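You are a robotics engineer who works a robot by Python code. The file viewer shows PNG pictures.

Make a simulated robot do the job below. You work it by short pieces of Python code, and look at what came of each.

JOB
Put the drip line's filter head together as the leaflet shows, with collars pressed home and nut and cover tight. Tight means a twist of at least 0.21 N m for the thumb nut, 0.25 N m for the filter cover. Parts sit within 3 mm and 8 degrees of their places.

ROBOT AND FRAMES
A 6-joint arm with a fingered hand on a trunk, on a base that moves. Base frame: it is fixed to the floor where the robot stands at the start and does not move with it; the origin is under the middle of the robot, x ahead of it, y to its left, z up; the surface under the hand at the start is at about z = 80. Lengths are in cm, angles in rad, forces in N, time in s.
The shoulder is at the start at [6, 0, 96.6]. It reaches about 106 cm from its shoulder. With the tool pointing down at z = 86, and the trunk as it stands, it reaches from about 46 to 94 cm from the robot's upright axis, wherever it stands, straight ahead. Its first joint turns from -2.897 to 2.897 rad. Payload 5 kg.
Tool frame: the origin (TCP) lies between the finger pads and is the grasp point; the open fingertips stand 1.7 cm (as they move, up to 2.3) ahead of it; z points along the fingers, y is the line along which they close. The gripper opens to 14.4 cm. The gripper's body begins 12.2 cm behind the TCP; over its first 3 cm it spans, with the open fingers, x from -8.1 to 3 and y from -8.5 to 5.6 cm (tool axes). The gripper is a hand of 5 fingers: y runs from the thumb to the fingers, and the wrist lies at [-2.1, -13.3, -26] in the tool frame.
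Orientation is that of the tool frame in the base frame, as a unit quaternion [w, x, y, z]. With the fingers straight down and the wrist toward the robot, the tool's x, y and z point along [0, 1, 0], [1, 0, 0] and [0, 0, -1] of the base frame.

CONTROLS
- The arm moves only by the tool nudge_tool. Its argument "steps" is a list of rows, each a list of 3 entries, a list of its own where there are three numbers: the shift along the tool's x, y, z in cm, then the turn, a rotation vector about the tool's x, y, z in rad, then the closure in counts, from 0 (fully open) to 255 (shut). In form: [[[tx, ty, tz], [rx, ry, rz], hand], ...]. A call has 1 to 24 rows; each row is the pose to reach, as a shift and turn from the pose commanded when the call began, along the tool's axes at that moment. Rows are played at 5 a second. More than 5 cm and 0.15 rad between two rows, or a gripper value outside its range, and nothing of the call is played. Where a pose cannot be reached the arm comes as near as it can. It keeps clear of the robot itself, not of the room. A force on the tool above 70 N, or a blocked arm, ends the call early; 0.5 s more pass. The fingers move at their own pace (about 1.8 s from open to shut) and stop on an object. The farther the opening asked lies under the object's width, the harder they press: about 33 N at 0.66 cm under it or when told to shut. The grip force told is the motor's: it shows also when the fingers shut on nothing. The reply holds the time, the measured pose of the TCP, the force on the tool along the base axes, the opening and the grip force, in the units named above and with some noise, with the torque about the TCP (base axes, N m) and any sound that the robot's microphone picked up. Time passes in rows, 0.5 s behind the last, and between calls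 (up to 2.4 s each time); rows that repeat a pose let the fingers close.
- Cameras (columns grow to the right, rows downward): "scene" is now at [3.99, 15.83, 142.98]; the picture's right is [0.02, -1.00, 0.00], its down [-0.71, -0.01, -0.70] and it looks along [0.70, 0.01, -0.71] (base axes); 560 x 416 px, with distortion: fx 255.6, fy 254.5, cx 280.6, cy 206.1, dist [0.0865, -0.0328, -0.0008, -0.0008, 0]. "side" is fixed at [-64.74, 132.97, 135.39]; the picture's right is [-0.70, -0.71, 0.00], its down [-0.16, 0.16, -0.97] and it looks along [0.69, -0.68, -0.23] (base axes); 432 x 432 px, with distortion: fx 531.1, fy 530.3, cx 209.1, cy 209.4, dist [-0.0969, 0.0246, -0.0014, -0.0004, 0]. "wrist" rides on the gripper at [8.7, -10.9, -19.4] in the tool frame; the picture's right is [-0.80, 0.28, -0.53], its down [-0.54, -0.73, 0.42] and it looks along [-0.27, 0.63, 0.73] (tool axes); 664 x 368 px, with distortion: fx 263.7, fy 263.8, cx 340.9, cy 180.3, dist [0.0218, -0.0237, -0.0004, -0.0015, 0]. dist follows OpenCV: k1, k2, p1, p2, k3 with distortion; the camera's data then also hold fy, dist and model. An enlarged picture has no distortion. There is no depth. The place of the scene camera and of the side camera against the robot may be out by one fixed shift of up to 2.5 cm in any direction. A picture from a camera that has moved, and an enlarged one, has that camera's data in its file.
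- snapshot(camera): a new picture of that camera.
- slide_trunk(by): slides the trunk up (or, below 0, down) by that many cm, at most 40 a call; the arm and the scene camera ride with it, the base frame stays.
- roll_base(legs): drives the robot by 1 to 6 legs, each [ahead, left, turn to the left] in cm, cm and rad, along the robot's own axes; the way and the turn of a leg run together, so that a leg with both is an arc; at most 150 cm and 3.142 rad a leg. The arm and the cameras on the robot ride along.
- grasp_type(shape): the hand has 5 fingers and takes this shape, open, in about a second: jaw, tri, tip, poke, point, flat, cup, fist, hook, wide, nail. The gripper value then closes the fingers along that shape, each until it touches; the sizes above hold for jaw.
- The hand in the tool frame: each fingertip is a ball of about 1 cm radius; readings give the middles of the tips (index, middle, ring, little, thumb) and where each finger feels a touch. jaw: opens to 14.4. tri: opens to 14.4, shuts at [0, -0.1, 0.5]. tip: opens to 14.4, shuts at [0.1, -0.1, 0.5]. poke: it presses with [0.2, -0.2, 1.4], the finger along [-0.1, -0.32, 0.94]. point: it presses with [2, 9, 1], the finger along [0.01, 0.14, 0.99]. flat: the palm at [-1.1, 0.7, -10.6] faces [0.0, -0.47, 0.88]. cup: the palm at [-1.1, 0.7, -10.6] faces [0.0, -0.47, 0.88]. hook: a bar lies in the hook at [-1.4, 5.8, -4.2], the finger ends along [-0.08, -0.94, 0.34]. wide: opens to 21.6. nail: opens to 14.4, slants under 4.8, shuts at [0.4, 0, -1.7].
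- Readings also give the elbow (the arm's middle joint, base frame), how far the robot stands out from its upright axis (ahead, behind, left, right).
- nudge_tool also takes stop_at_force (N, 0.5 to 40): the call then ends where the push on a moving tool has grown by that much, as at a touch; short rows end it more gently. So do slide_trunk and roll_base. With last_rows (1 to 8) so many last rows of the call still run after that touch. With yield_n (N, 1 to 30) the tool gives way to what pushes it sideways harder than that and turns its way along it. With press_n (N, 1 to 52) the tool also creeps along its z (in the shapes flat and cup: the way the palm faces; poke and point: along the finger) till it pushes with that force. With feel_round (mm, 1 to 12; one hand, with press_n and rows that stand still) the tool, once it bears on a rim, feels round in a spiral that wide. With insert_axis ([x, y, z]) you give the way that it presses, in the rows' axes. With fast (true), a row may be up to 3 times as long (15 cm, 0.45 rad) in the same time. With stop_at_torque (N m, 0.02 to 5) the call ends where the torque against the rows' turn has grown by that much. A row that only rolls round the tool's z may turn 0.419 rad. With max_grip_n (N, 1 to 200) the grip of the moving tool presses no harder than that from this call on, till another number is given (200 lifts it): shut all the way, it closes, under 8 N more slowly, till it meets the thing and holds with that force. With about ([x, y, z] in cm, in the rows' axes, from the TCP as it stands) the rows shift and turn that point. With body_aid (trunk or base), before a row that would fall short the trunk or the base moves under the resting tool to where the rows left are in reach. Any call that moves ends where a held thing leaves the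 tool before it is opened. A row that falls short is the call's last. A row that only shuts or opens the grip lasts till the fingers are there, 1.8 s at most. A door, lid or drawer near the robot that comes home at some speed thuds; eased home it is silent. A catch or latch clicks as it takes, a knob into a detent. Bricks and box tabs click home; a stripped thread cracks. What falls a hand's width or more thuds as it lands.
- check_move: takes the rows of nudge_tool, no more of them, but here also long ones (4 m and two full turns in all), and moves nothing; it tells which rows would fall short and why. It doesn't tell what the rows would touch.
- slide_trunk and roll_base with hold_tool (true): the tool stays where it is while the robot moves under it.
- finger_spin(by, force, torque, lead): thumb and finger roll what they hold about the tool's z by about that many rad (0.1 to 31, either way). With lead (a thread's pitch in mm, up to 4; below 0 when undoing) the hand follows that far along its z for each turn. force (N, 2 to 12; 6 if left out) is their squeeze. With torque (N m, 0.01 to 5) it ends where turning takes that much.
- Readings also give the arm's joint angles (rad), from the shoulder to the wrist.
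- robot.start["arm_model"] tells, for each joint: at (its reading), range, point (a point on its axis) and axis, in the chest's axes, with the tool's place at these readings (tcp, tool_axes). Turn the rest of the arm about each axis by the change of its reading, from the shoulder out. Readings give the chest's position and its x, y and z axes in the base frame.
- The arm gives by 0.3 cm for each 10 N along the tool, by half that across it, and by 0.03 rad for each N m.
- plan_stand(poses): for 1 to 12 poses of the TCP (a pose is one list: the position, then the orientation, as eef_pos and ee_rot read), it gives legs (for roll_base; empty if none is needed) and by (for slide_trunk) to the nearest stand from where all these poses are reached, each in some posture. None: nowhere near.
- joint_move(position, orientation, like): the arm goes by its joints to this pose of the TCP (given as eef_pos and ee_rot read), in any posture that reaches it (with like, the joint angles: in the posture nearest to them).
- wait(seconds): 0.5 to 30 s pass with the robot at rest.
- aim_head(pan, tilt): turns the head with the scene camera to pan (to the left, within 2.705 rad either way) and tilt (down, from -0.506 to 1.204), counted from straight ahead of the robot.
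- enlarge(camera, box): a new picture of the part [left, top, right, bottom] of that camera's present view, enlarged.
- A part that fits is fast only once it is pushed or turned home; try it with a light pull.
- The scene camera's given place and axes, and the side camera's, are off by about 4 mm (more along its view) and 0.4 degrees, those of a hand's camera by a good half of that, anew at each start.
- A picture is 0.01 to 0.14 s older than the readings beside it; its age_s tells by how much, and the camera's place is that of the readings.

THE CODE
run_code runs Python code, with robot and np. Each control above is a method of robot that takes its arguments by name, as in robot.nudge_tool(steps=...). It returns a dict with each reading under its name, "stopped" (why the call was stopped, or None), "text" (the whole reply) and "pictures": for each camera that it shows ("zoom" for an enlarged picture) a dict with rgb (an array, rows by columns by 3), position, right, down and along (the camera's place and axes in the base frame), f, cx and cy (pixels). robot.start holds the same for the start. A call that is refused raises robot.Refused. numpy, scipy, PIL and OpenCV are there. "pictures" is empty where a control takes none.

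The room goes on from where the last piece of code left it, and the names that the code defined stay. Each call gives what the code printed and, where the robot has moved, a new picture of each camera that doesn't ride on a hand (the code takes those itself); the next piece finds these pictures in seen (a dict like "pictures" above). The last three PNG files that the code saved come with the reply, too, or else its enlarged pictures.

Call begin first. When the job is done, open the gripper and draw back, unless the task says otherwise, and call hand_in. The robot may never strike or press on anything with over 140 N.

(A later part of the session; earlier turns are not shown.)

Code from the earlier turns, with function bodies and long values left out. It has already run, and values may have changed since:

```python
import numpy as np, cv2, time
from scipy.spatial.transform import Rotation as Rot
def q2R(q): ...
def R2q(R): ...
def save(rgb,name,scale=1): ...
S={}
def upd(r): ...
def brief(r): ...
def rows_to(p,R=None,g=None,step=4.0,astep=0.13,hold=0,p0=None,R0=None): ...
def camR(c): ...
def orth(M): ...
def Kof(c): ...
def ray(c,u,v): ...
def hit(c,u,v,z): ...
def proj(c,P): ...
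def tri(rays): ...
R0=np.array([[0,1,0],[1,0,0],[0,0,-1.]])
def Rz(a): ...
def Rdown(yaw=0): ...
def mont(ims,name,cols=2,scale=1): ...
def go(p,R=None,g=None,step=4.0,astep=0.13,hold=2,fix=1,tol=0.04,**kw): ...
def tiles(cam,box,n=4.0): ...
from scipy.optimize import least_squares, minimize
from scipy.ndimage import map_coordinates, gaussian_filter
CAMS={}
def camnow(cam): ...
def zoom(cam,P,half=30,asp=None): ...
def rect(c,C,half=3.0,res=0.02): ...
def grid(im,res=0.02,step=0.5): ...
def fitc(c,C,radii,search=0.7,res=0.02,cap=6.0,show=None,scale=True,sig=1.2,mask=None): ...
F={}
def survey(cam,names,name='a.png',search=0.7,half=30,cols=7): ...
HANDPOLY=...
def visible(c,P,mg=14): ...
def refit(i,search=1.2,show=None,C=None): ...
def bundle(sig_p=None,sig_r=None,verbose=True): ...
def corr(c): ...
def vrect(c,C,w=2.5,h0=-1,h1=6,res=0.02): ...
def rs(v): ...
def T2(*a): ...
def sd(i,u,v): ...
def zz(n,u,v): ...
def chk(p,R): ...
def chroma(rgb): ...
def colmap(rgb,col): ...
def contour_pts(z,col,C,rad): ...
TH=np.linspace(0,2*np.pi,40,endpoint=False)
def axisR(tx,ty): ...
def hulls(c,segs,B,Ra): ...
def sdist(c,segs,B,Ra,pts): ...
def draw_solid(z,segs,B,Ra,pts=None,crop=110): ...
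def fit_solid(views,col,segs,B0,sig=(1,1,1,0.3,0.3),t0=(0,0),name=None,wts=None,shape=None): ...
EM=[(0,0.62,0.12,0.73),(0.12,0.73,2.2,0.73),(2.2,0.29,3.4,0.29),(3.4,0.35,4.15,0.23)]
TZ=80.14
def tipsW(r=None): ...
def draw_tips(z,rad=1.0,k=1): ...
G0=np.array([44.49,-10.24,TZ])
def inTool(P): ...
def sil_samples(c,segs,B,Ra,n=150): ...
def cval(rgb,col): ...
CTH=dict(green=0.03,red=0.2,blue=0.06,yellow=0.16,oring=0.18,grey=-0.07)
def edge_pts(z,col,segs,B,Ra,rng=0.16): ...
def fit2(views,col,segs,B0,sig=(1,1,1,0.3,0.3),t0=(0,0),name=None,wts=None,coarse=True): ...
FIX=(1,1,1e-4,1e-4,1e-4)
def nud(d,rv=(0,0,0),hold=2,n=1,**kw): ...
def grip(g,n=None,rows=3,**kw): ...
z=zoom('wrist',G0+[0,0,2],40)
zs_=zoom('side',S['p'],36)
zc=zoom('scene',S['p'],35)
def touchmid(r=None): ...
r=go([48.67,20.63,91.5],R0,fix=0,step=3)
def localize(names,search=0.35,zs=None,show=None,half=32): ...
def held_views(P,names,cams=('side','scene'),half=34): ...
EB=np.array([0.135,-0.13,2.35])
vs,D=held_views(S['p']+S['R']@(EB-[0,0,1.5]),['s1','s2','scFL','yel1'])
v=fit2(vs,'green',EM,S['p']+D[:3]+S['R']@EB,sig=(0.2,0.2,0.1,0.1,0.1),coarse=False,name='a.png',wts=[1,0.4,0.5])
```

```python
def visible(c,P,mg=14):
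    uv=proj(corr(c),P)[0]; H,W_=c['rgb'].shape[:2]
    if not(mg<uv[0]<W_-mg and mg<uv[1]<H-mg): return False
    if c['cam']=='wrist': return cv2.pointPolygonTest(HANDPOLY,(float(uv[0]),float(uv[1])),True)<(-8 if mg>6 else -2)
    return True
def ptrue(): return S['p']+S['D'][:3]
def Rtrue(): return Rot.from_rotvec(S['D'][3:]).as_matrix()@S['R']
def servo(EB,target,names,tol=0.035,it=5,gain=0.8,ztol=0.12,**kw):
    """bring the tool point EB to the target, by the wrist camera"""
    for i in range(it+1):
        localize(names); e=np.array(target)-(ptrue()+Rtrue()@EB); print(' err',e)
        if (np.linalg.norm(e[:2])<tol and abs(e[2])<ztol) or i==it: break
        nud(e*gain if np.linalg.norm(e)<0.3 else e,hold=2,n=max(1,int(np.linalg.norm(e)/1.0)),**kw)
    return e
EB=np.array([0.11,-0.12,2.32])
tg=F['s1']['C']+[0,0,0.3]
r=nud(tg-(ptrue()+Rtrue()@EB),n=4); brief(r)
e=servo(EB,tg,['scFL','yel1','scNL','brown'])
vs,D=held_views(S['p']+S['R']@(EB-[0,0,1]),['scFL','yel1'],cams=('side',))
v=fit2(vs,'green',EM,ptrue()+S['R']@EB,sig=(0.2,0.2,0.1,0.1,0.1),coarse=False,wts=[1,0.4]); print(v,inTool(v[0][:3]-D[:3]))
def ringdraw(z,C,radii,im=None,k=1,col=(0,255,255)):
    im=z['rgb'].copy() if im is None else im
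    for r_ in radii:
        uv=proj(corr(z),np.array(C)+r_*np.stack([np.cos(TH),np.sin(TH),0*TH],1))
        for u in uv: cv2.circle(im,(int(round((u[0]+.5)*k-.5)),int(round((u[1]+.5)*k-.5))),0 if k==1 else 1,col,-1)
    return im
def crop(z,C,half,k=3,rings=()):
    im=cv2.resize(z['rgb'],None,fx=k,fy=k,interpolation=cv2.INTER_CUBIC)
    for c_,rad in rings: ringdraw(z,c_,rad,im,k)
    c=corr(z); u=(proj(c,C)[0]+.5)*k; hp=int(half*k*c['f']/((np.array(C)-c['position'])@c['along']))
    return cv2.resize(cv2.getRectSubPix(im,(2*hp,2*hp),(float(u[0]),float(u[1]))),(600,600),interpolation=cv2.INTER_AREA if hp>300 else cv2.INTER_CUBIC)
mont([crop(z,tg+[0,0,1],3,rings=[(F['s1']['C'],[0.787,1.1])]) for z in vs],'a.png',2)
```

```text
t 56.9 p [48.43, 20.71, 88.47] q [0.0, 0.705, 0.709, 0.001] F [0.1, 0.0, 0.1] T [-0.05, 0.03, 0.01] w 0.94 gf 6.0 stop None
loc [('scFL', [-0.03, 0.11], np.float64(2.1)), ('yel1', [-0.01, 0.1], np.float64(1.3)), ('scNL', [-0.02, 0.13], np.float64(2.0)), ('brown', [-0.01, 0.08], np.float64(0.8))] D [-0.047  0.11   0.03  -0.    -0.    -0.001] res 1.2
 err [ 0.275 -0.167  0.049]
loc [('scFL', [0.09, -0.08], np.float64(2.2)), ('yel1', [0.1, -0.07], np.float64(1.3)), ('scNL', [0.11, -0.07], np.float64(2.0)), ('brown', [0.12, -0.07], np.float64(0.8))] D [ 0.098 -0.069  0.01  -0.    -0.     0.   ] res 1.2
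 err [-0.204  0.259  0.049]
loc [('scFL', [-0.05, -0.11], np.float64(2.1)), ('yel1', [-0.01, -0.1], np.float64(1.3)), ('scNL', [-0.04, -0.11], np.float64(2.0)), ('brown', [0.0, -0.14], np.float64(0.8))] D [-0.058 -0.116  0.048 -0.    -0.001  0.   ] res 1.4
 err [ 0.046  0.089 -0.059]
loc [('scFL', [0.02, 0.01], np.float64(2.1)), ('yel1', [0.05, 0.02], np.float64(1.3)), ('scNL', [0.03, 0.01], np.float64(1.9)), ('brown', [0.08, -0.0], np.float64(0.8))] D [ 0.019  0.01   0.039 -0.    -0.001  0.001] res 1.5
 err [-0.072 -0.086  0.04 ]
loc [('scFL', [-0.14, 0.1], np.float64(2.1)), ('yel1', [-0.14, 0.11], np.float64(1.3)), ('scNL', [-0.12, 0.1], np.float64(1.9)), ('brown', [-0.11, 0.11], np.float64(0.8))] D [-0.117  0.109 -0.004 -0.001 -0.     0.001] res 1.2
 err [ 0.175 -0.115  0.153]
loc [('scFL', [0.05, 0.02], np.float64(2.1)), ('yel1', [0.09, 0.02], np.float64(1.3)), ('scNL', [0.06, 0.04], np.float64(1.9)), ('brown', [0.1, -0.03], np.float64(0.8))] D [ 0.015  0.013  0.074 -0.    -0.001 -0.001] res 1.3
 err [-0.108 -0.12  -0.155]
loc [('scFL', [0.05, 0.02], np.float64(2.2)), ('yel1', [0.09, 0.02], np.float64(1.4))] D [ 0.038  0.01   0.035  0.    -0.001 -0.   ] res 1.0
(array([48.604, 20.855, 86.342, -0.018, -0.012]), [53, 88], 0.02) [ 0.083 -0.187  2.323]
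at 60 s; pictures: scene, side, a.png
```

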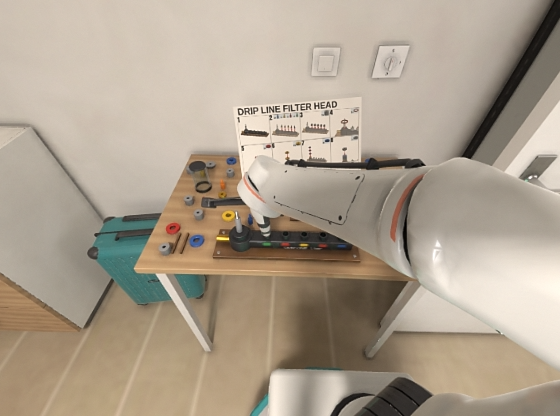

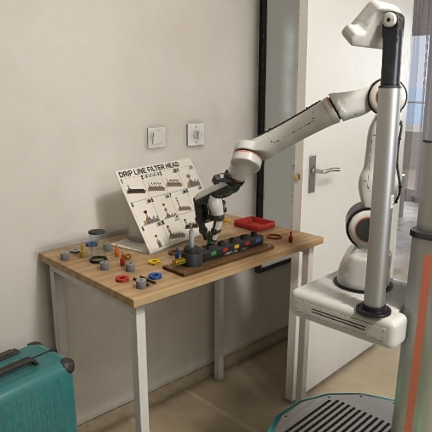

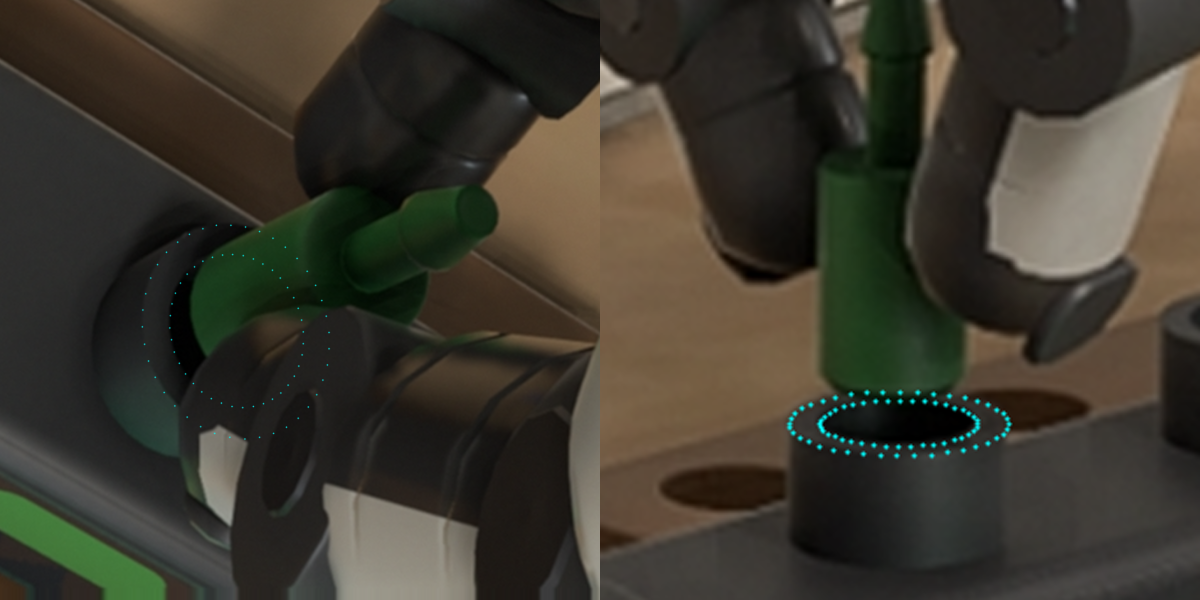

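```python
def path(ds,**kw):
    """world shifts from the commanded pose"""
    rows=[[list(map(float,S['R'].T@np.array(d,float))),[0,0,0],int(S['g'])] for d in ds]
    r=upd(robot.nudge_tool(steps=rows,**kw))
    if r['stopped']: print('STOPPED',r['stopped'])
    return r
def reapproach(e,side=0.4,up=0.8,**kw):
    e=np.array(e,float); rad=S['p'][:2]-np.array(S['r']['chest position'][:2]); rad/=np.linalg.norm(rad)
    sv=np.array([rad[1],-rad[0],0])*side; u=np.array([0,0,up])
    return path([u*0.7,e+u+sv,e+u+sv,e+u+sv/2,e+u,e+u,e+u*0.66,e+u*0.33,e,e,e],**kw)
for i in range(4):
    e=tg-(ptrue()+Rtrue()@EB)
    r=reapproach(e if i in(1,3) else [0,0,0]); localize(['scFL','yel1','scNL']); print(S['p'],'err',tg-(ptrue()+Rtrue()@EB))
```

```text
loc [('scFL', [-0.03, -0.08], np.float64(2.1)), ('yel1', [-0.05, -0.08], np.float64(1.3)), ('scNL', [0.02, -0.07], np.float64(1.9))] D [ 0.022 -0.058 -0.073 -0.     0.001 -0.   ] res 1.4
[48.85 20.66 88.59] err [-0.212  0.052  0.031]
loc [('scFL', [-0.05, -0.03], np.float64(2.1)), ('yel1', [-0.03, -0.02], np.float64(1.3)), ('scNL', [-0.03, -0.02], np.float64(1.9))] D [-0.037 -0.025 -0.003 -0.    -0.     0.   ] res 1.2
[48.44 20.61 88.6 ] err [ 0.255  0.068 -0.049]
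loc [('scFL', [-0.09, 0.05], np.float64(2.1)), ('yel1', [-0.09, 0.05], np.float64(1.3)), ('scNL', [-0.05, 0.06], np.float64(1.9))] D [-0.051  0.063 -0.038 -0.     0.    -0.   ] res 0.9
[48.47 20.67 88.55] err [ 0.241 -0.08   0.037]
loc [('scFL', [-0.08, 0.08], np.float64(2.1)), ('yel1', [-0.05, 0.1], np.float64(1.3)), ('scNL', [-0.07, 0.08], np.float64(1.9))] D [-0.076  0.082  0.017  0.    -0.     0.   ] res 0.9
[48.79 20.37 88.74] err [-0.057  0.2   -0.208]
at 70 s; pictures: scene, side, 290_zoom.png, 291_zoom.png, 292_zoom.png
```

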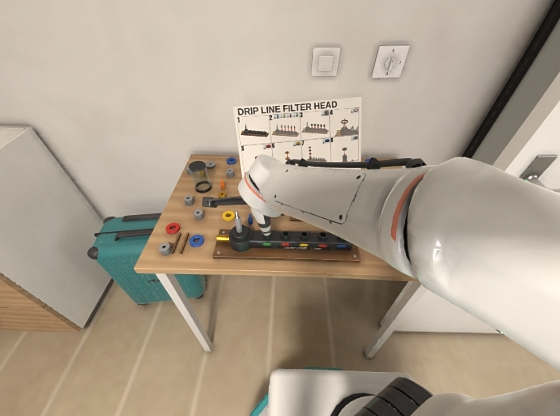

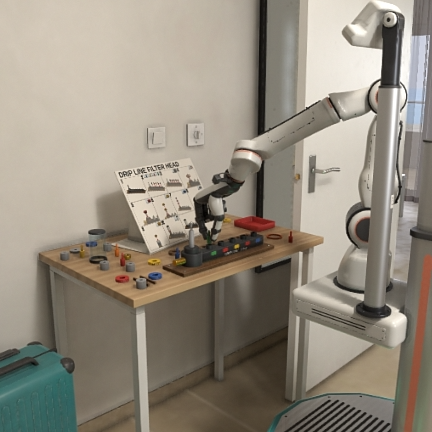

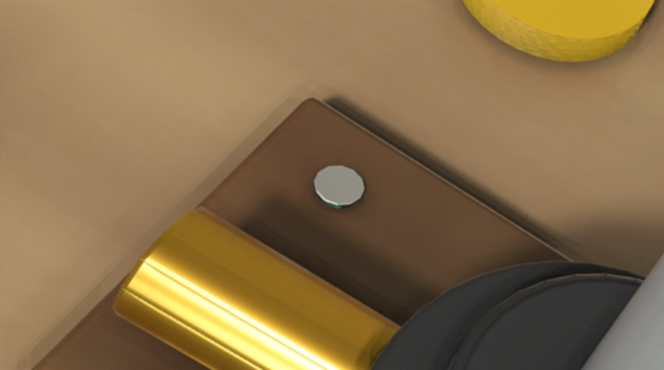

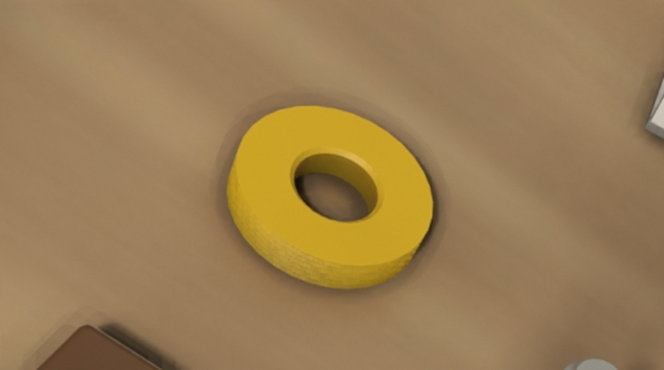

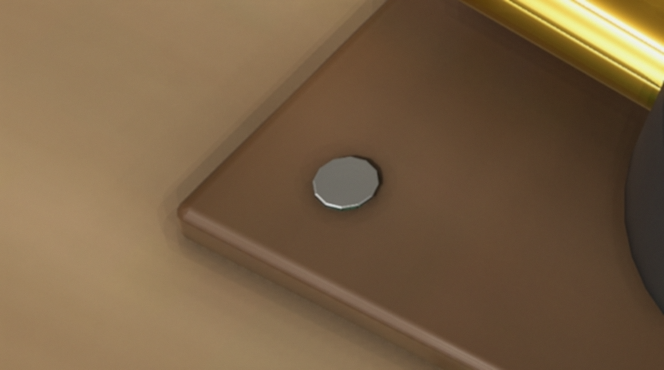

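```python
def loc1(k='scFL'):
    import io,contextlib
    with contextlib.redirect_stdout(io.StringIO()): localize([k] if isinstance(k,str) else k)
    return ptrue()
r=nud([0,0,1.5],n=2); p=loc1(['scFL','yel1']); pr=S['p'].copy(); jo=np.array(r['joint angles'])
for d,kw in [([0,0,0],{}),([0,0,0],{}),([0.04,0,0],{}),([0.04,0,0],{}),([0.04,0,0],{}),([0.04,0,0],{}),([0,0.04,0],{}),([0,0.04,0],{}),([0,0.04,0],{}),([0,0,-0.1],{}),([0,0,-0.1],{}),([0,0,-0.1],{}),([0,0,-0.4],dict(n=8)),([0,0,-0.4],dict(n=8)),([0,0,-0.4],dict(n=1))]:
    r=nud(d,**kw); q=loc1(['scFL','yel1']); j=np.array(r['joint angles'])
    print(d,kw,'true',q-p,'read',S['p']-pr,'dj',((j-jo)*1000).round(),r['chest position']); p=q; pr=S['p'].copy(); jo=j
mont([CAMS['wrist'][1]],'a.png',1)
```

```text
[0, 0, 0] {} true [ 0.002  0.004 -0.008] read [ 0.    0.   -0.01] dj [0. 0. 0. 0. 0. 0. 0.] [0.02, -0.01, 96.62]
[0, 0, 0] {} true [ 0.    -0.001 -0.   ] read [0. 0. 0.] dj [0. 0. 0. 0. 0. 0. 0.] [0.02, -0.01, 96.62]
[0.04, 0, 0] {} true [-0.001  0.    -0.001] read [0. 0. 0.] dj [0. 0. 0. 0. 0. 0. 0.] [0.02, -0.01, 96.62]
[0.04, 0, 0] {} true [ 0.041 -0.028  0.041] read [ 0.04 -0.02  0.04] dj [ 2.  0.  0. -2.  2.  2. -3.] [0.02, -0.01, 96.62]
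[0.04, 0, 0] {} true [ 0.447  0.244 -0.044] read [ 0.21  0.15 -0.09] dj [ 3.  4.  0. -1.  2. -3. -2.] [0.02, -0.01, 96.62]
[0.04, 0, 0] {} true [ 0.001 -0.013 -0.   ] read [ 0.   -0.01  0.  ] dj [0. 0. 0. 0. 0. 0. 2.] [0.02, -0.01, 96.62]
[0, 0.04, 0] {} true [-0.318 -0.039  0.004] read [-0.15  0.05  0.04] dj [-3. -2.  0.  0. -2.  1.  1.] [0.02, -0.01, 96.62]
[0, 0.04, 0] {} true [ 0.014  0.02  -0.064] read [ 0.09 -0.02 -0.05] dj [-2.  4.  0.  0. -3.  0.  4.] [0.02, -0.01, 96.62]
[0, 0.04, 0] {} true [-0.006  0.007 -0.001] read [-0.01  0.    0.  ] dj [0. 0. 0. 0. 1. 0. 0.] [0.02, -0.01, 96.62]
[0, 0, -0.1] {} true [ 0.084  0.126 -0.136] read [-0.08  0.1  -0.19] dj [-2.  0.  0.  1. -3. -3.  5.] [0.02, -0.01, 96.62]
[0, 0, -0.1] {} true [-0.015  0.017 -0.16 ] read [ 0.04  0.11 -0.13] dj [ 2.  1.  0.  0.  0. -2.  2.] [0.02, -0.01, 96.62]
[0, 0, -0.1] {} true [ 0.011  0.02  -0.076] read [ 0.14  0.   -0.08] dj [-2.  6.  0.  0. -5. -3.  7.] [0.02, -0.01, 96.62]
[0, 0, -0.4] {'n': 8} true [ 0.279  0.035 -0.184] read [ 0.13  0.01 -0.2 ] dj [ 2.  3.  0.  4. -4. -7.  9.] [0.02, -0.01, 96.62]
[0, 0, -0.4] {'n': 8} true [-0.332  0.128 -0.42 ] read [-0.32  0.   -0.39] dj [ -2.   2.   0.  10.  -9. -11.  17.] [0.02, -0.01, 96.62]
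[0, 0, -0.4] {'n': 1} true [ 0.142 -0.343 -0.442] read [ 0.07 -0.12 -0.49] dj [  0.   7.   0.   6.  -7. -12.  16.] [0.02, -0.01, 96.62]
at 84 s; pictures: scene, side, a.png
```

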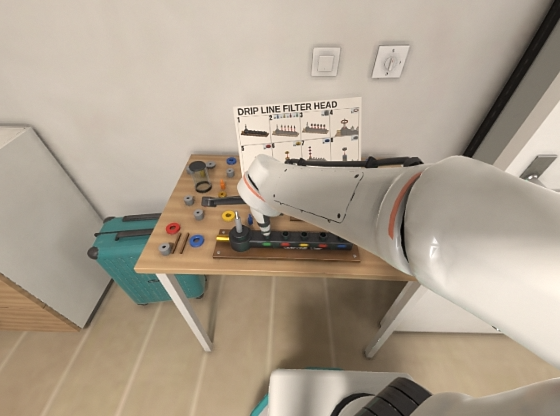

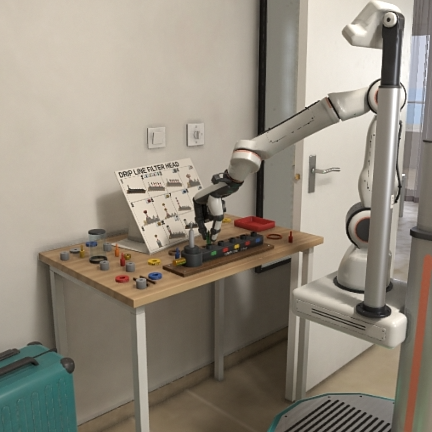

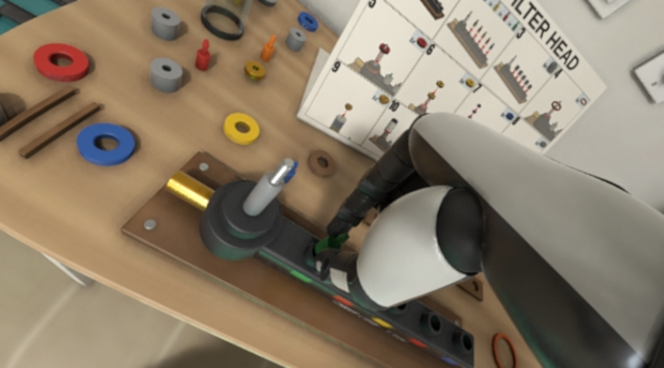

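```python
def trunk(by,**kw):
    r=upd(robot.slide_trunk(by=float(by),**kw))
    if r['stopped']: print('STOPPED',r['stopped'])
    return r
p=loc1(['scFL','yel1','scNL']); pr=S['p'].copy(); jo=np.array(S['r']['joint angles'])
for d,kw in [(2,{}),(-0.5,{}),(-0.2,{}),(-0.1,{}),(-0.5,dict(stop_at_force=3)),(0.3,{})]:
    r=trunk(d,**kw); q=loc1(['scFL','yel1','scNL']); j=np.array(r['joint angles'])
    print(d,kw,'t',r['time'],'true',q-p,'read',S['p']-pr,'dj',((j-jo)*1000).round(),r['chest position']); p=q; pr=S['p'].copy(); jo=j
print(r['text'])
mont([CAMS['wrist'][1]],'a.png',1)
```

```text
2 {} t 85.2 true [-0.144  0.251  1.843] read [-0.09  0.06  1.91] dj [ 0. -2.  0. -2.  2.  3. -4.] [0.05, 0.04, 98.36]
-0.5 {} t 86.0 true [ 0.13  -0.07  -0.524] read [ 0.21 -0.02 -0.48] dj [ 2.  2.  0.  0.  0. -3.  2.] [-0.01, 0.16, 98.04]
-0.2 {} t 86.8 true [-0.051  0.062 -0.224] read [-0.09 -0.01 -0.22] dj [-2.  1.  0.  3. -5. -3.  7.] [-0.0, 0.16, 98.05]
-0.1 {} t 87.5 true [ 0.04  -0.066 -0.097] read [-0.02  0.05 -0.11] dj [ 0.  2.  0.  2. -2. -4.  3.] [-0.01, 0.16, 98.05]
-0.5 {'stop_at_force': 3} t 88.6 true [-0.143 -0.051 -0.538] read [-0.03 -0.07 -0.52] dj [  0.  -3.   0.  -5.   7.   7. -10.] [0.01, 0.01, 97.3]
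0.3 {} t 89.4 true [ 0.011 -0.065  0.472] read [-0.13 -0.04  0.41] dj [ 0.  0.  0.  3. -2.  0.  2.] [0.01, 0.03, 97.69]
time: 89.4
eef_pos: [48.76, 20.64, 89.7]
ee_rot: [0.0, 0.705, 0.709, 0.001]
ft_force: [0.1, -0.4, -0.7]
ft_torque: [-0.02, -0.01, 0.02]
gripper_width: 0.95
grasp_force: 5.8
shape: tip
fingertips: [[0.04, 1.42, 0.54], [-1.25, -0.29, -8.29], [-3.57, -0.73, -9.31], [-5.25, -0.81, -9.97], [0.03, -1.77, 0.35]]
touch: [[0.12, 0.65, 0.57], -, -, -, [0.12, -0.78, 0.59]]
joint angles: [-0.559, -0.183, 0.0, 2.286, -0.805, 0.651, 0.852]
elbow: [3.9, -1.48, 133.42]
trunk travel left (down, up): [-38.5, 20.5]
robot x, y, heading: [0.21, -0.25, 0.001]
stands out: [55.0, 31.9, 31.9, 31.9]
chest position: [0.01, 0.03, 97.69]
chest axes: [[1.0, 0.0, -0.0004], [0.0, 1.0, -0.0008], [0.0004, 0.0008, 1.0]]
head pan, tilt: [0.016, 0.792]
at 89 s; pictures: scene, side, a.png
```

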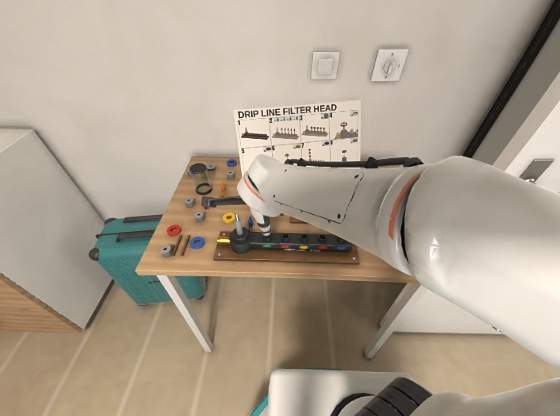

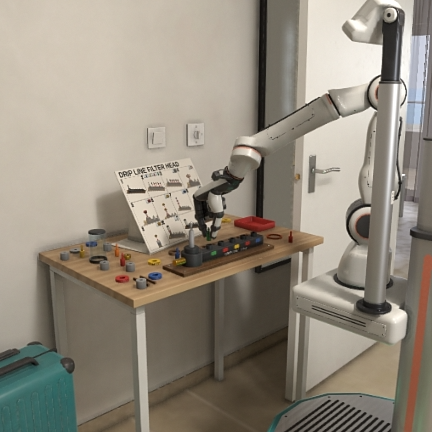

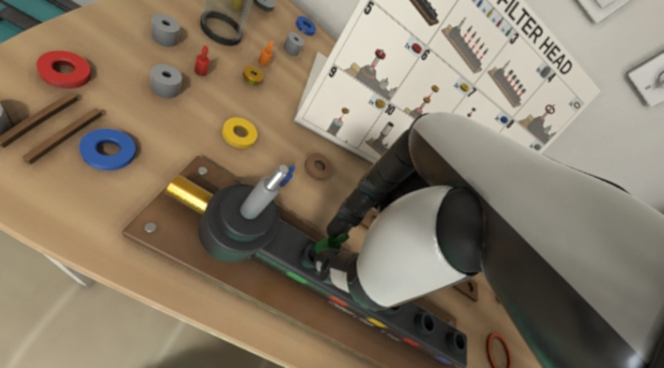

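```python
import io,contextlib
def quiet(f,*a,**k):
    with contextlib.redirect_stdout(io.StringIO()): return f(*a,**k)
def center(EB,target,names,n=4,tol=0.07,nmax=10,verbose=True):
    """aim the mean of the scatter at the target; end on a good draw"""
    cmd=np.zeros(3); bs=[]
    for i in range(nmax+1):
        quiet(localize,names); cur=ptrue()+Rtrue()@EB; e=np.array(target)-cur
        bs.append(cur-cmd); b=np.mean(bs,0); d=np.array(target)-b-cmd
        if verbose: print(' err',e,'mean-err',d)
        if (i>=n-1 and np.linalg.norm(e[:2])<tol and np.linalg.norm(d[:2])<0.06) or i==nmax: break
        if np.linalg.norm(d)>1: bs=[]
        path([d+[0,0,0.25],d,d]); cmd+=d
    return e,d
e,d=center(EB,F['s1']['C']+[0,0,0.35],['scFL','yel1'])
vs,D=held_views(S['p']+S['R']@(EB-[0,0,1]),['scFL','yel1'],cams=('side',))
v=fit2(vs,'green',EM,ptrue()+S['R']@EB,sig=(0.2,0.2,0.1,0.1,0.1),coarse=False,wts=[1,0.4]); print(v,inTool(v[0][:3]-D[:3]))
mont([crop(z,tg+[0,0,1],3,rings=[(F['s1']['C'],[0.787,1.1])]) for z in vs],'a.png',2)
```

```text
err [-0.134  0.054 -1.12 ] mean-err [-0.134  0.054 -1.12 ]
 err [ 0.047 -0.006  0.041] mean-err [ 0.047 -0.006  0.041]
 err [-0.05  -0.063  0.156] mean-err [-0.025 -0.031  0.078]
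 err [-0.22  -0.018 -0.064] mean-err [-0.073 -0.006 -0.021]
 err [ 0.014 -0.044  0.005] mean-err [ 0.004 -0.011  0.001]
loc [('scFL', [-0.07, -0.04], np.float64(2.1)), ('yel1', [-0.06, -0.03], np.float64(1.3))] D [-0.066 -0.034  0.004  0.    -0.     0.   ] res 0.3
(array([48.565, 20.869, 86.264,  0.028, -0.008]), [55, 93], 0.018) [ 0.171 -0.081  2.33 ]
at 93 s; pictures: scene, side, a.png
```

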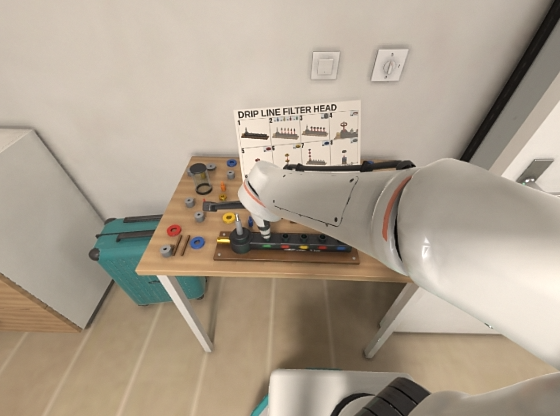

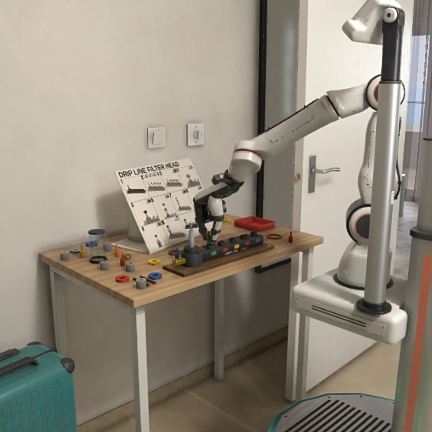

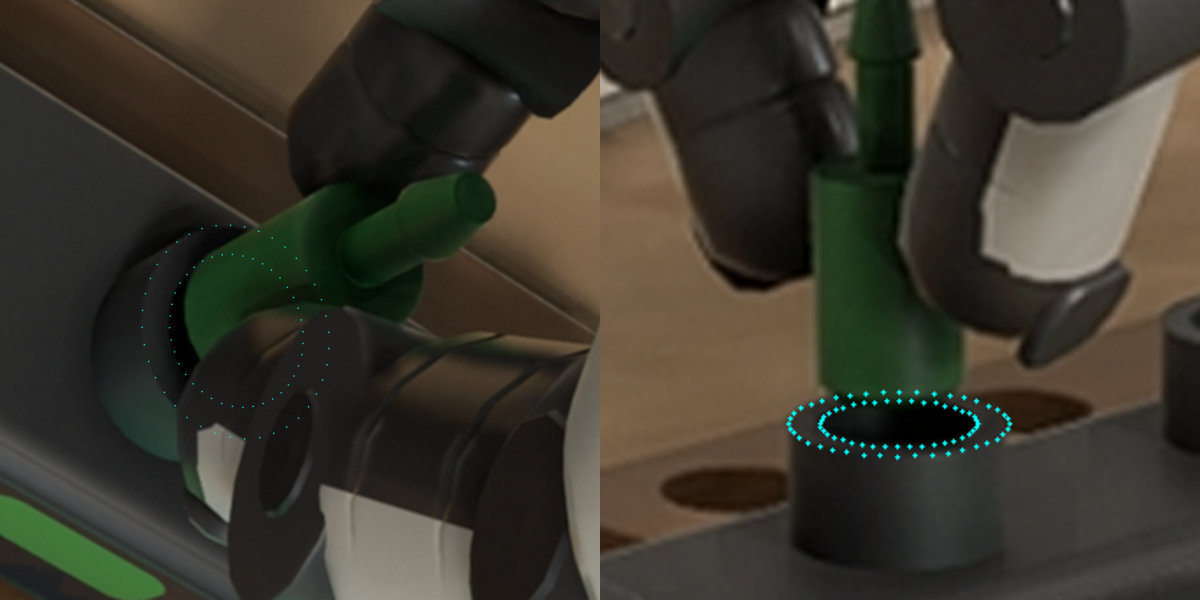

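```python
def down(dz,lat=(0,0),step=0.15,f=2,**kw):
    n=max(1,int(round(abs(dz)/step)))
    ds=[[lat[0],lat[1],-dz*i/n] for i in range(1,n+1)]; ds+=[ds[-1]]*2
    r=path(ds,stop_at_force=f,**kw); return r
def em_look(col,sock,names,name='a.png',EB_=None,half=3):
    EB_=EB if EB_ is None else EB_
    vs,D=quiet(held_views,S['p']+S['R']@(EB_-[0,0,1.5]),names,cams=('side',))
    v=fit2(vs,col,EM,ptrue()+S['R']@EB_,sig=(0.2,0.2,0.1,0.1,0.1),coarse=False,wts=[1,0.4])
    print('emitter',v,'rel socket',v[0][:3]-F[sock]['C'],'in tool',inTool(v[0][:3]-D[:3]))
    mont([crop(z,v[0][:3]+[0,0,1.5],half,rings=[(F[sock]['C'],[0.787,1.1])]) for z in vs],name,2)
    return v[0]
r=down(0.7,(-0.02,-0.08)); brief(r); print(r.get('mean force'),r.get('touch'))
v=em_look('green','s1',['scFL','yel1'])
```

```text
t 94.2 p [48.82, 20.73, 87.91] q [0.0, 0.705, 0.709, 0.001] F [0.3, 0.0, -0.3] T [0.01, -0.02, 0.0] w 0.94 gf 5.6 stop None
[0.36, -0.46, -0.48] [[0.04, 0.74, 0.59], None, None, None, [0.09, -0.73, 0.43]]
emitter (array([48.542, 20.829, 85.674,  0.016,  0.01 ]), [55, 89], 0.022) rel socket [ 0.     0.063 -0.255] in tool [ 0.177 -0.202  2.243]
at 94 s; pictures: scene, side, a.png
```

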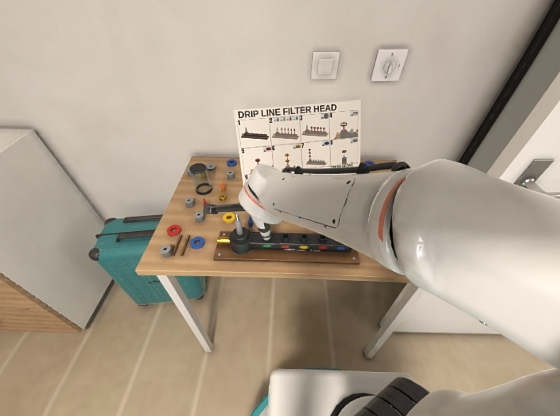

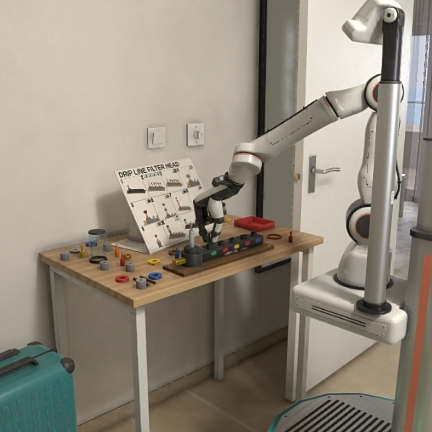

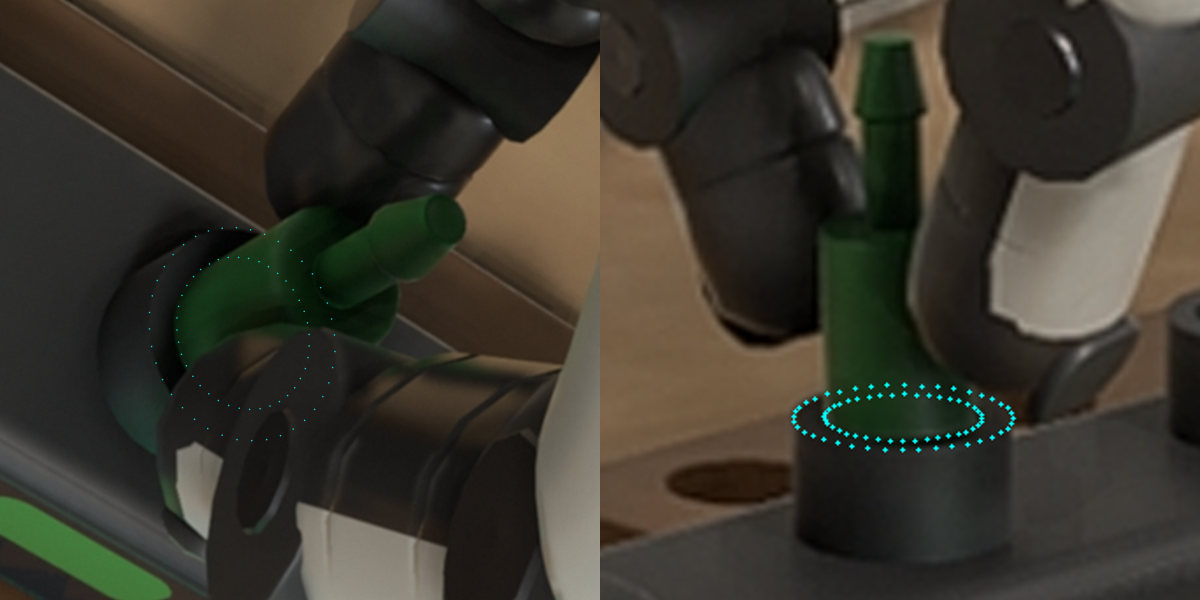

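```python
r=down(0.9,(0,0),f=3); brief(r); print(r.get('mean force'),r.get('touch'))
v=em_look('green','s1',['scFL','yel1'])
```

```text
t 96.0 p [48.77, 20.64, 87.06] q [0.0, 0.705, 0.709, 0.001] F [-1.1, -0.2, 0.9] T [0.0, 0.04, 0.0] w 0.94 gf 5.7 stop None
[-0.25, 0.04, 0.43] [[0.09, 0.64, 0.65], None, None, None, [0.13, -0.92, 0.56]]
emitter (array([48.657, 20.762, 84.774,  0.026, -0.003]), [56, 63], 0.023) rel socket [ 0.115 -0.003 -1.154] in tool [ 0.168 -0.179  2.325]
at 96 s; pictures: scene, side, a.png
```

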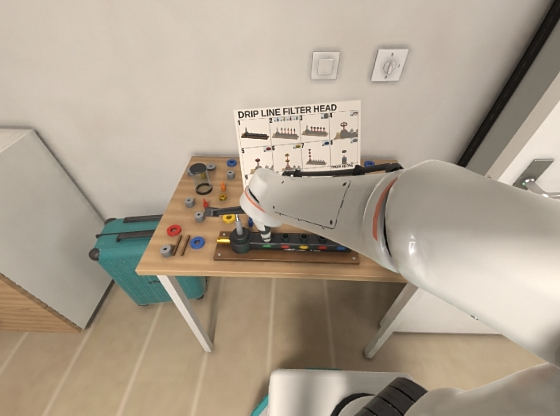

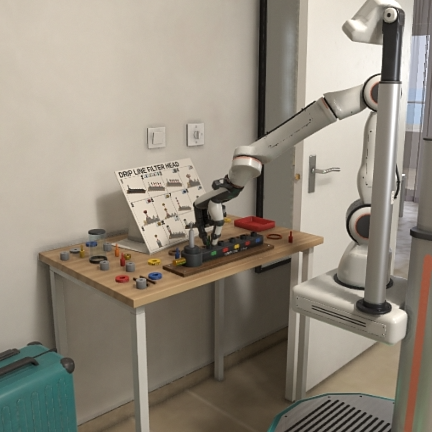

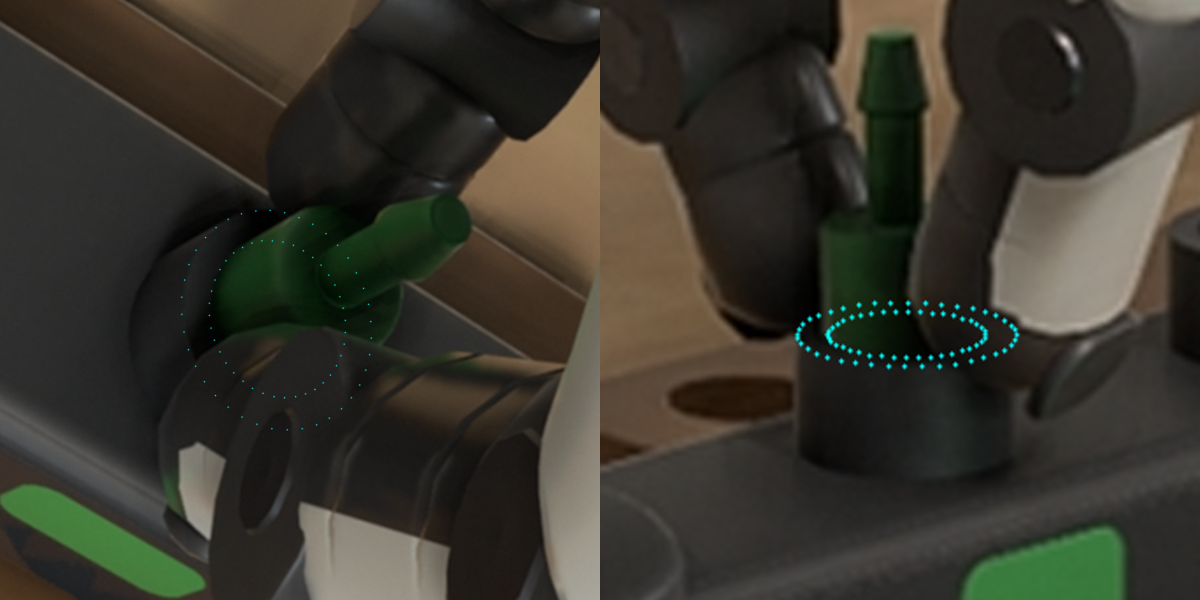

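```python
r=grip(200,rows=3); brief(r)
r=nud([0,0,5],n=5); brief(r)
def em_seat(col,sock,names,name='a.png'):
    B=F[sock]['C']-[0,0,1.2]
    vs,D=quiet(held_views,B+[0,0,2],names,cams=('side','scene'))
    v=fit2(vs,col,EM,B,sig=(0.1,0.1,0.3,0.05,0.05),coarse=False,wts=[1,0.4,0.4])
    print('emitter',v,'rel socket',v[0][:3]-F[sock]['C'])
    mont([draw_solid(z,EM,v[0][:3],axisR(*v[0][3:5]))for z in vs],name,3)
em_seat('green','s1',['scFL','yel1'])
```

```text
t 97.9 p [48.78, 20.63, 87.02] q [0.0, 0.706, 0.708, 0.001] F [0.1, 0.4, 1.4] T [-0.02, 0.01, 0.03] w 3.26 gf 0.1 stop None
t 99.4 p [48.71, 20.67, 92.03] q [0.0, 0.705, 0.709, 0.001] F [-0.2, 1.1, 0.1] T [0.02, 0.0, -0.02] w 3.26 gf 0.1 stop None
emitter (array([48.555, 20.742, 84.784,  0.01 ,  0.013]), [59, 81, 25], 0.011) rel socket [ 0.014 -0.024 -1.145]
at 99 s; pictures: scene, side, a.png
```

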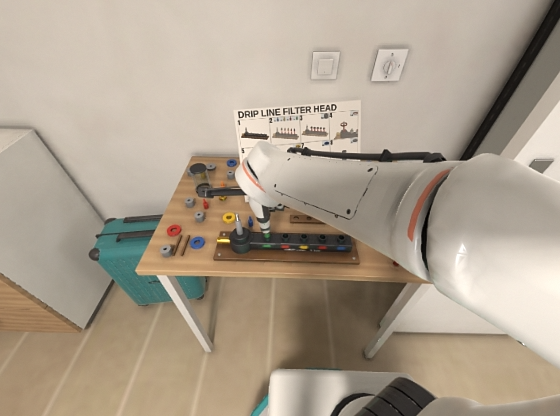

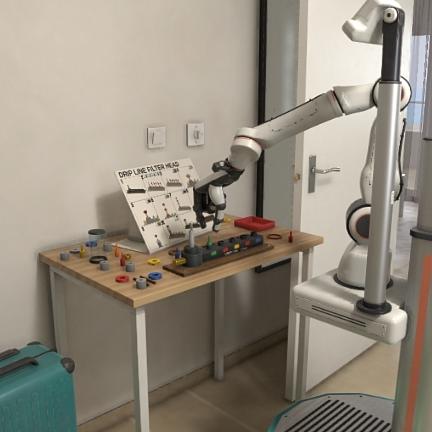

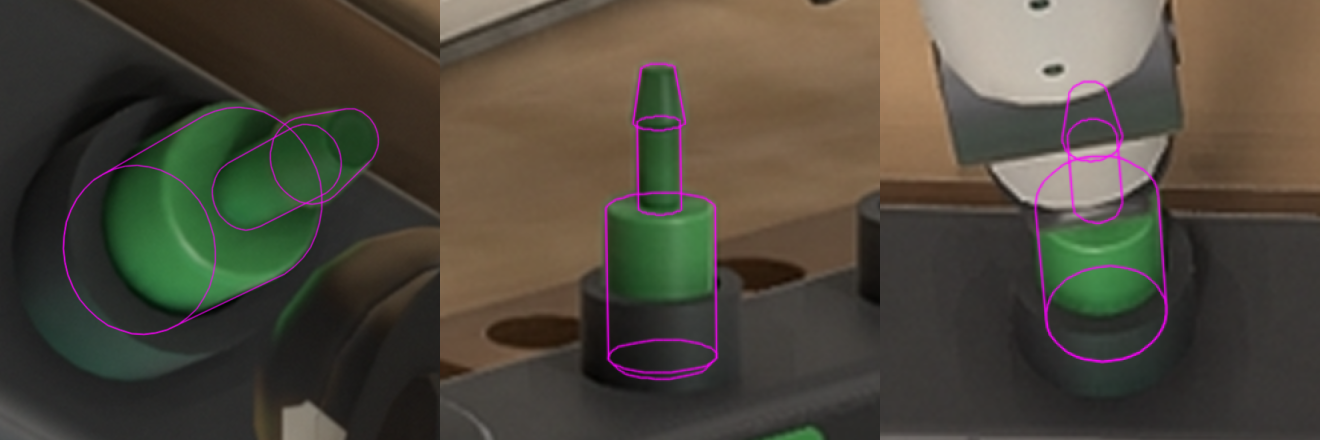

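```python
GP=np.array([0.08,-0.10])   # pinch centre in tool x, y
def em_find(col,B):
    z=zoom('wrist',np.array(B)+[0,0,2],40); v=fit2([z],col,EM,B,sig=FIX,coarse=True); return v[0][:3],v[1:],z
def em_approach(col,B,R,g=200,zg=2.35,hover=5.0,tol=(0.06,0.15),nmax=8):
    B=np.array(B,float); tp=B-R@np.array([*GP,zg])
    r=go(tp+[0,0,hover],R,g=g,fix=0,step=2.5)
    B1,q,z=em_find(col,B); print('hover',B1,q)
    if np.linalg.norm(B1-B)>0.6 or q[1]>0.03: print('unsure'); mont([z],'a.png',1); return None
    tp=B1-R@np.array([*GP,zg]); r=go(tp,R,fix=0,step=1.2,stop_at_force=4)
    if r['stopped']: return None
    cmd=np.zeros(3); bs=[]
    for i in range(nmax+1):
        B2,q,z=em_find(col,B1); t=inTool(B2); e=S['R']@(t-[*GP,zg]); print(' in tool',t,q)
        if (abs(t[0]-GP[0])<tol[0] and abs(t[1]-GP[1])<tol[1] and abs(t[2]-zg)<0.2) or i==nmax: break
        bs.append(e+cmd); d=np.mean(bs,0)-cmd; path([d+[0,0,0.25],d,d]); cmd+=d
    mont([draw_tips(z),draw_solid(z,EM,B2,np.eye(3))],'a.png',2)
    return t
r=go([48.7,20.6,95],R0,fix=0); r=go([44.5,-15.2,94],R0,fix=0)
t=em_approach('red',[43.85,-15.23,TZ],R0); brief(S['r']); print(S['r']['joint angles'])
```

```text
hover [ 43.83  -15.186  80.14 ] ([58], 0.006)
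 in tool [ 0.22  -0.166  2.349] ([67], 0.013)
 in tool [ 0.06  -0.082  2.42 ] ([65], 0.009)
t 107.9 p [43.98, -15.28, 82.56] q [0.002, 0.706, 0.708, -0.002] F [-0.1, -0.4, -0.5] T [0.0, 0.03, -0.03] w 3.26 gf 0.1 stop None
[0.613, -0.202, 0.0, 2.501, 0.771, 0.52, -1.501]
at 108 s; pictures: scene, side, a.png
```

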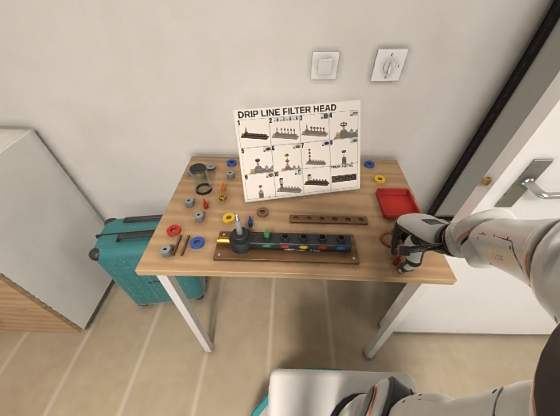

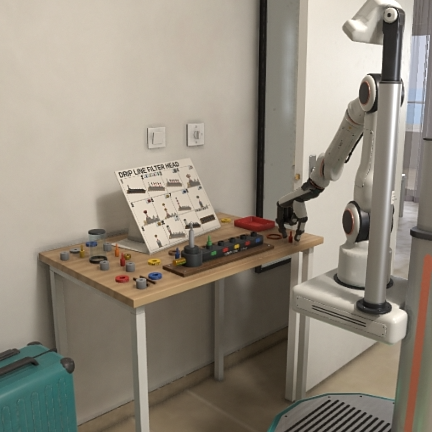

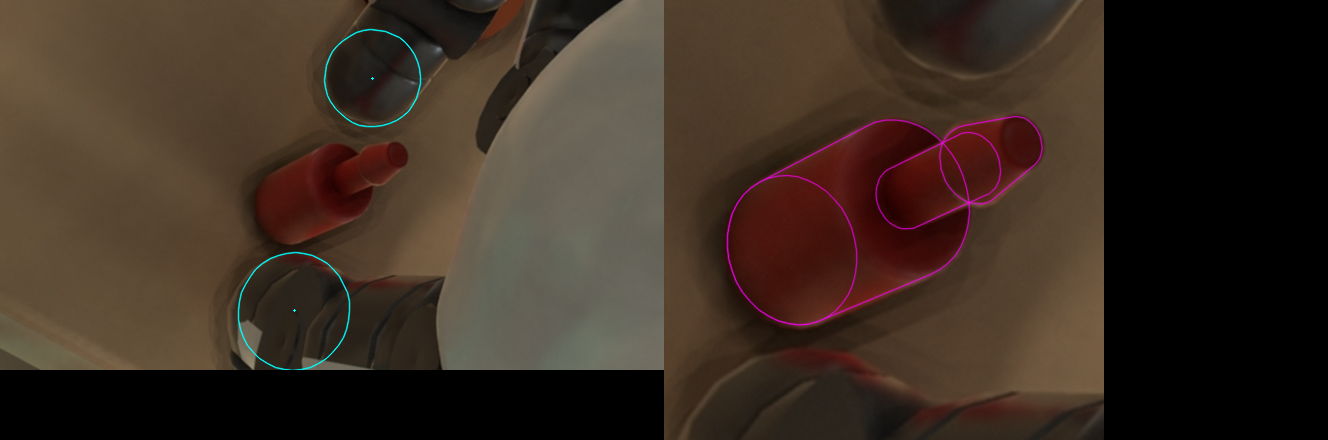

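```python
def em_take(col,t):
    global EB
    r=grip(255,6,rows=4); print('grip',r['gripper_width'],r['grasp_force'],r.get('touch'))
    tc=r.get('touch') or [None]*5
    assert tc[0] is not None and tc[4] is not None
    EB=np.array([(tc[0][0]+tc[4][0])/2,(tc[0][1]+tc[4][1])/2,t[2]])
    r=nud([0,0,3],n=4,hold=0); return r
def em_hover(col,sock,names,R=R0,h=0.4):
    global EB
    C=F[sock]['C']
    r=go(C-R@EB+[0,0,1.5],R,fix=0,step=2.5); print(r.get('touch'))
    vs,D=quiet(held_views,S['p']+S['R']@(EB-[0,0,1.5]),names,cams=('side',))
    v=fit2(vs,col,EM,ptrue()+S['R']@EB,sig=(0.15,0.15,0.05,0.1,0.1),coarse=False,wts=[1,0.4]); e2=Rtrue().T@(v[0][:3]-ptrue()); print('EB',EB,'->',e2,v[0][3:],v[1:])
    EB=(EB+2*e2)/3
    e,d=center(EB,C+[0,0,h],names,tol=0.12)
    return em_look(col,sock,names),d
em_take('red',t); r=go([45,-15,93],R0,fix=0,step=3); r=go([48.4,5.1,93],R0,fix=0)
v,d=em_hover('red','s4',['s3','s2'])
```

```text
grip 1.05 6.3 [[0.1, 0.8, 0.55], None, None, None, [0.17, -0.76, 0.36]]
[[0.17, 0.79, 0.63], None, None, None, [0.09, -0.69, 0.44]]
EB [0.135 0.02  2.42 ] -> [-0.003 -0.09   2.419] [0.01  0.004] ([52, 72], 0.014)
 err [ 0.221  0.115 -1.096] mean-err [ 0.221  0.115 -1.096]
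 err [-0.079  0.324  0.172] mean-err [-0.079  0.324  0.172]
 err [ 0.113 -0.157 -0.195] mean-err [ 0.056 -0.079 -0.097]
 err [ 0.002 -0.134  0.051] mean-err [ 0.001 -0.045  0.017]
 err [ 0.1   -0.09  -0.024] mean-err [ 0.025 -0.023 -0.006]
 err [-0.013 -0.105  0.085] mean-err [-0.003 -0.021  0.017]
emitter (array([48.363,  5.191, 86.369,  0.01 ,  0.   ]), [52, 76], 0.012) rel socket [0.063 0.034 0.419] in tool [-0.028 -0.003  2.316]
at 119 s; pictures: scene, side, a.png
```

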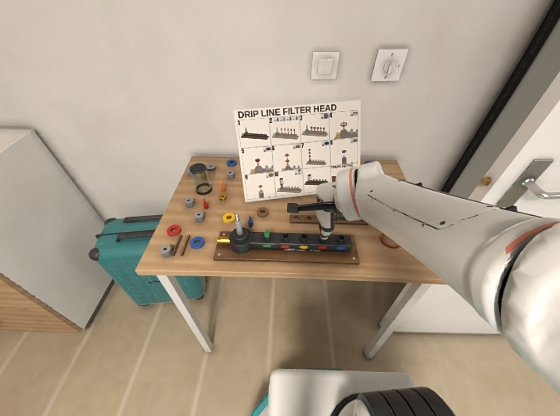

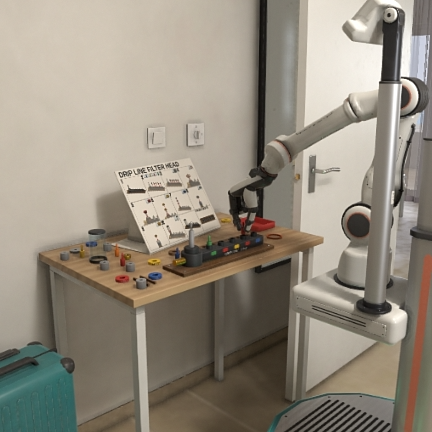

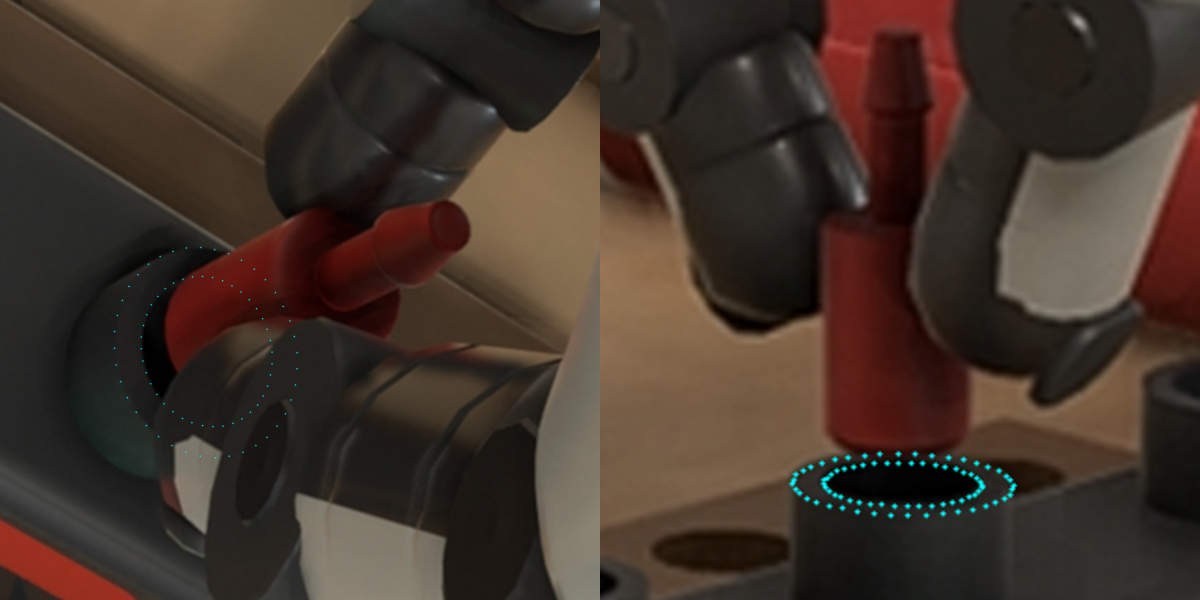

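```python
r=down(0.8,(-0.03,0.0)); brief(r); print(r.get('mean force'),r.get('touch'))
v=em_look('red','s4',['s3','s2'])
if not r['stopped'] and v[2]-F['s4']['C'][2]<-0.2:
    r=down(v[2]-(F['s4']['C'][2]-1.1),f=3); brief(r); v=em_look('red','s4',['s3','s2'],name='b.png')
```

```text
t 121.0 p [48.32, 5.29, 87.98] q [0.003, 0.707, 0.707, -0.002] F [0.4, 0.2, -0.8] T [-0.02, -0.01, -0.01] w 1.05 gf 6.0 stop None
[0.31, 0.05, -0.15] [[0.12, 0.8, 0.57], None, None, None, [0.06, -0.69, 0.44]]
emitter (array([48.377,  5.206, 85.583,  0.001,  0.02 ]), [52, 68], 0.023) rel socket [ 0.077  0.05  -0.367] in tool [ 0.018 -0.001  2.394]
t 122.8 p [48.16, 5.09, 87.16] q [0.003, 0.707, 0.707, -0.001] F [0.3, 0.0, -0.3] T [0.05, -0.04, 0.01] w 1.05 gf 5.1 stop None
emitter (array([48.314,  5.177, 84.84 , -0.006,  0.003]), [53, 55], 0.02) rel socket [ 0.014  0.021 -1.111] in tool [0.048 0.051 2.347]
at 123 s; pictures: scene, side, a.png, b.png
```

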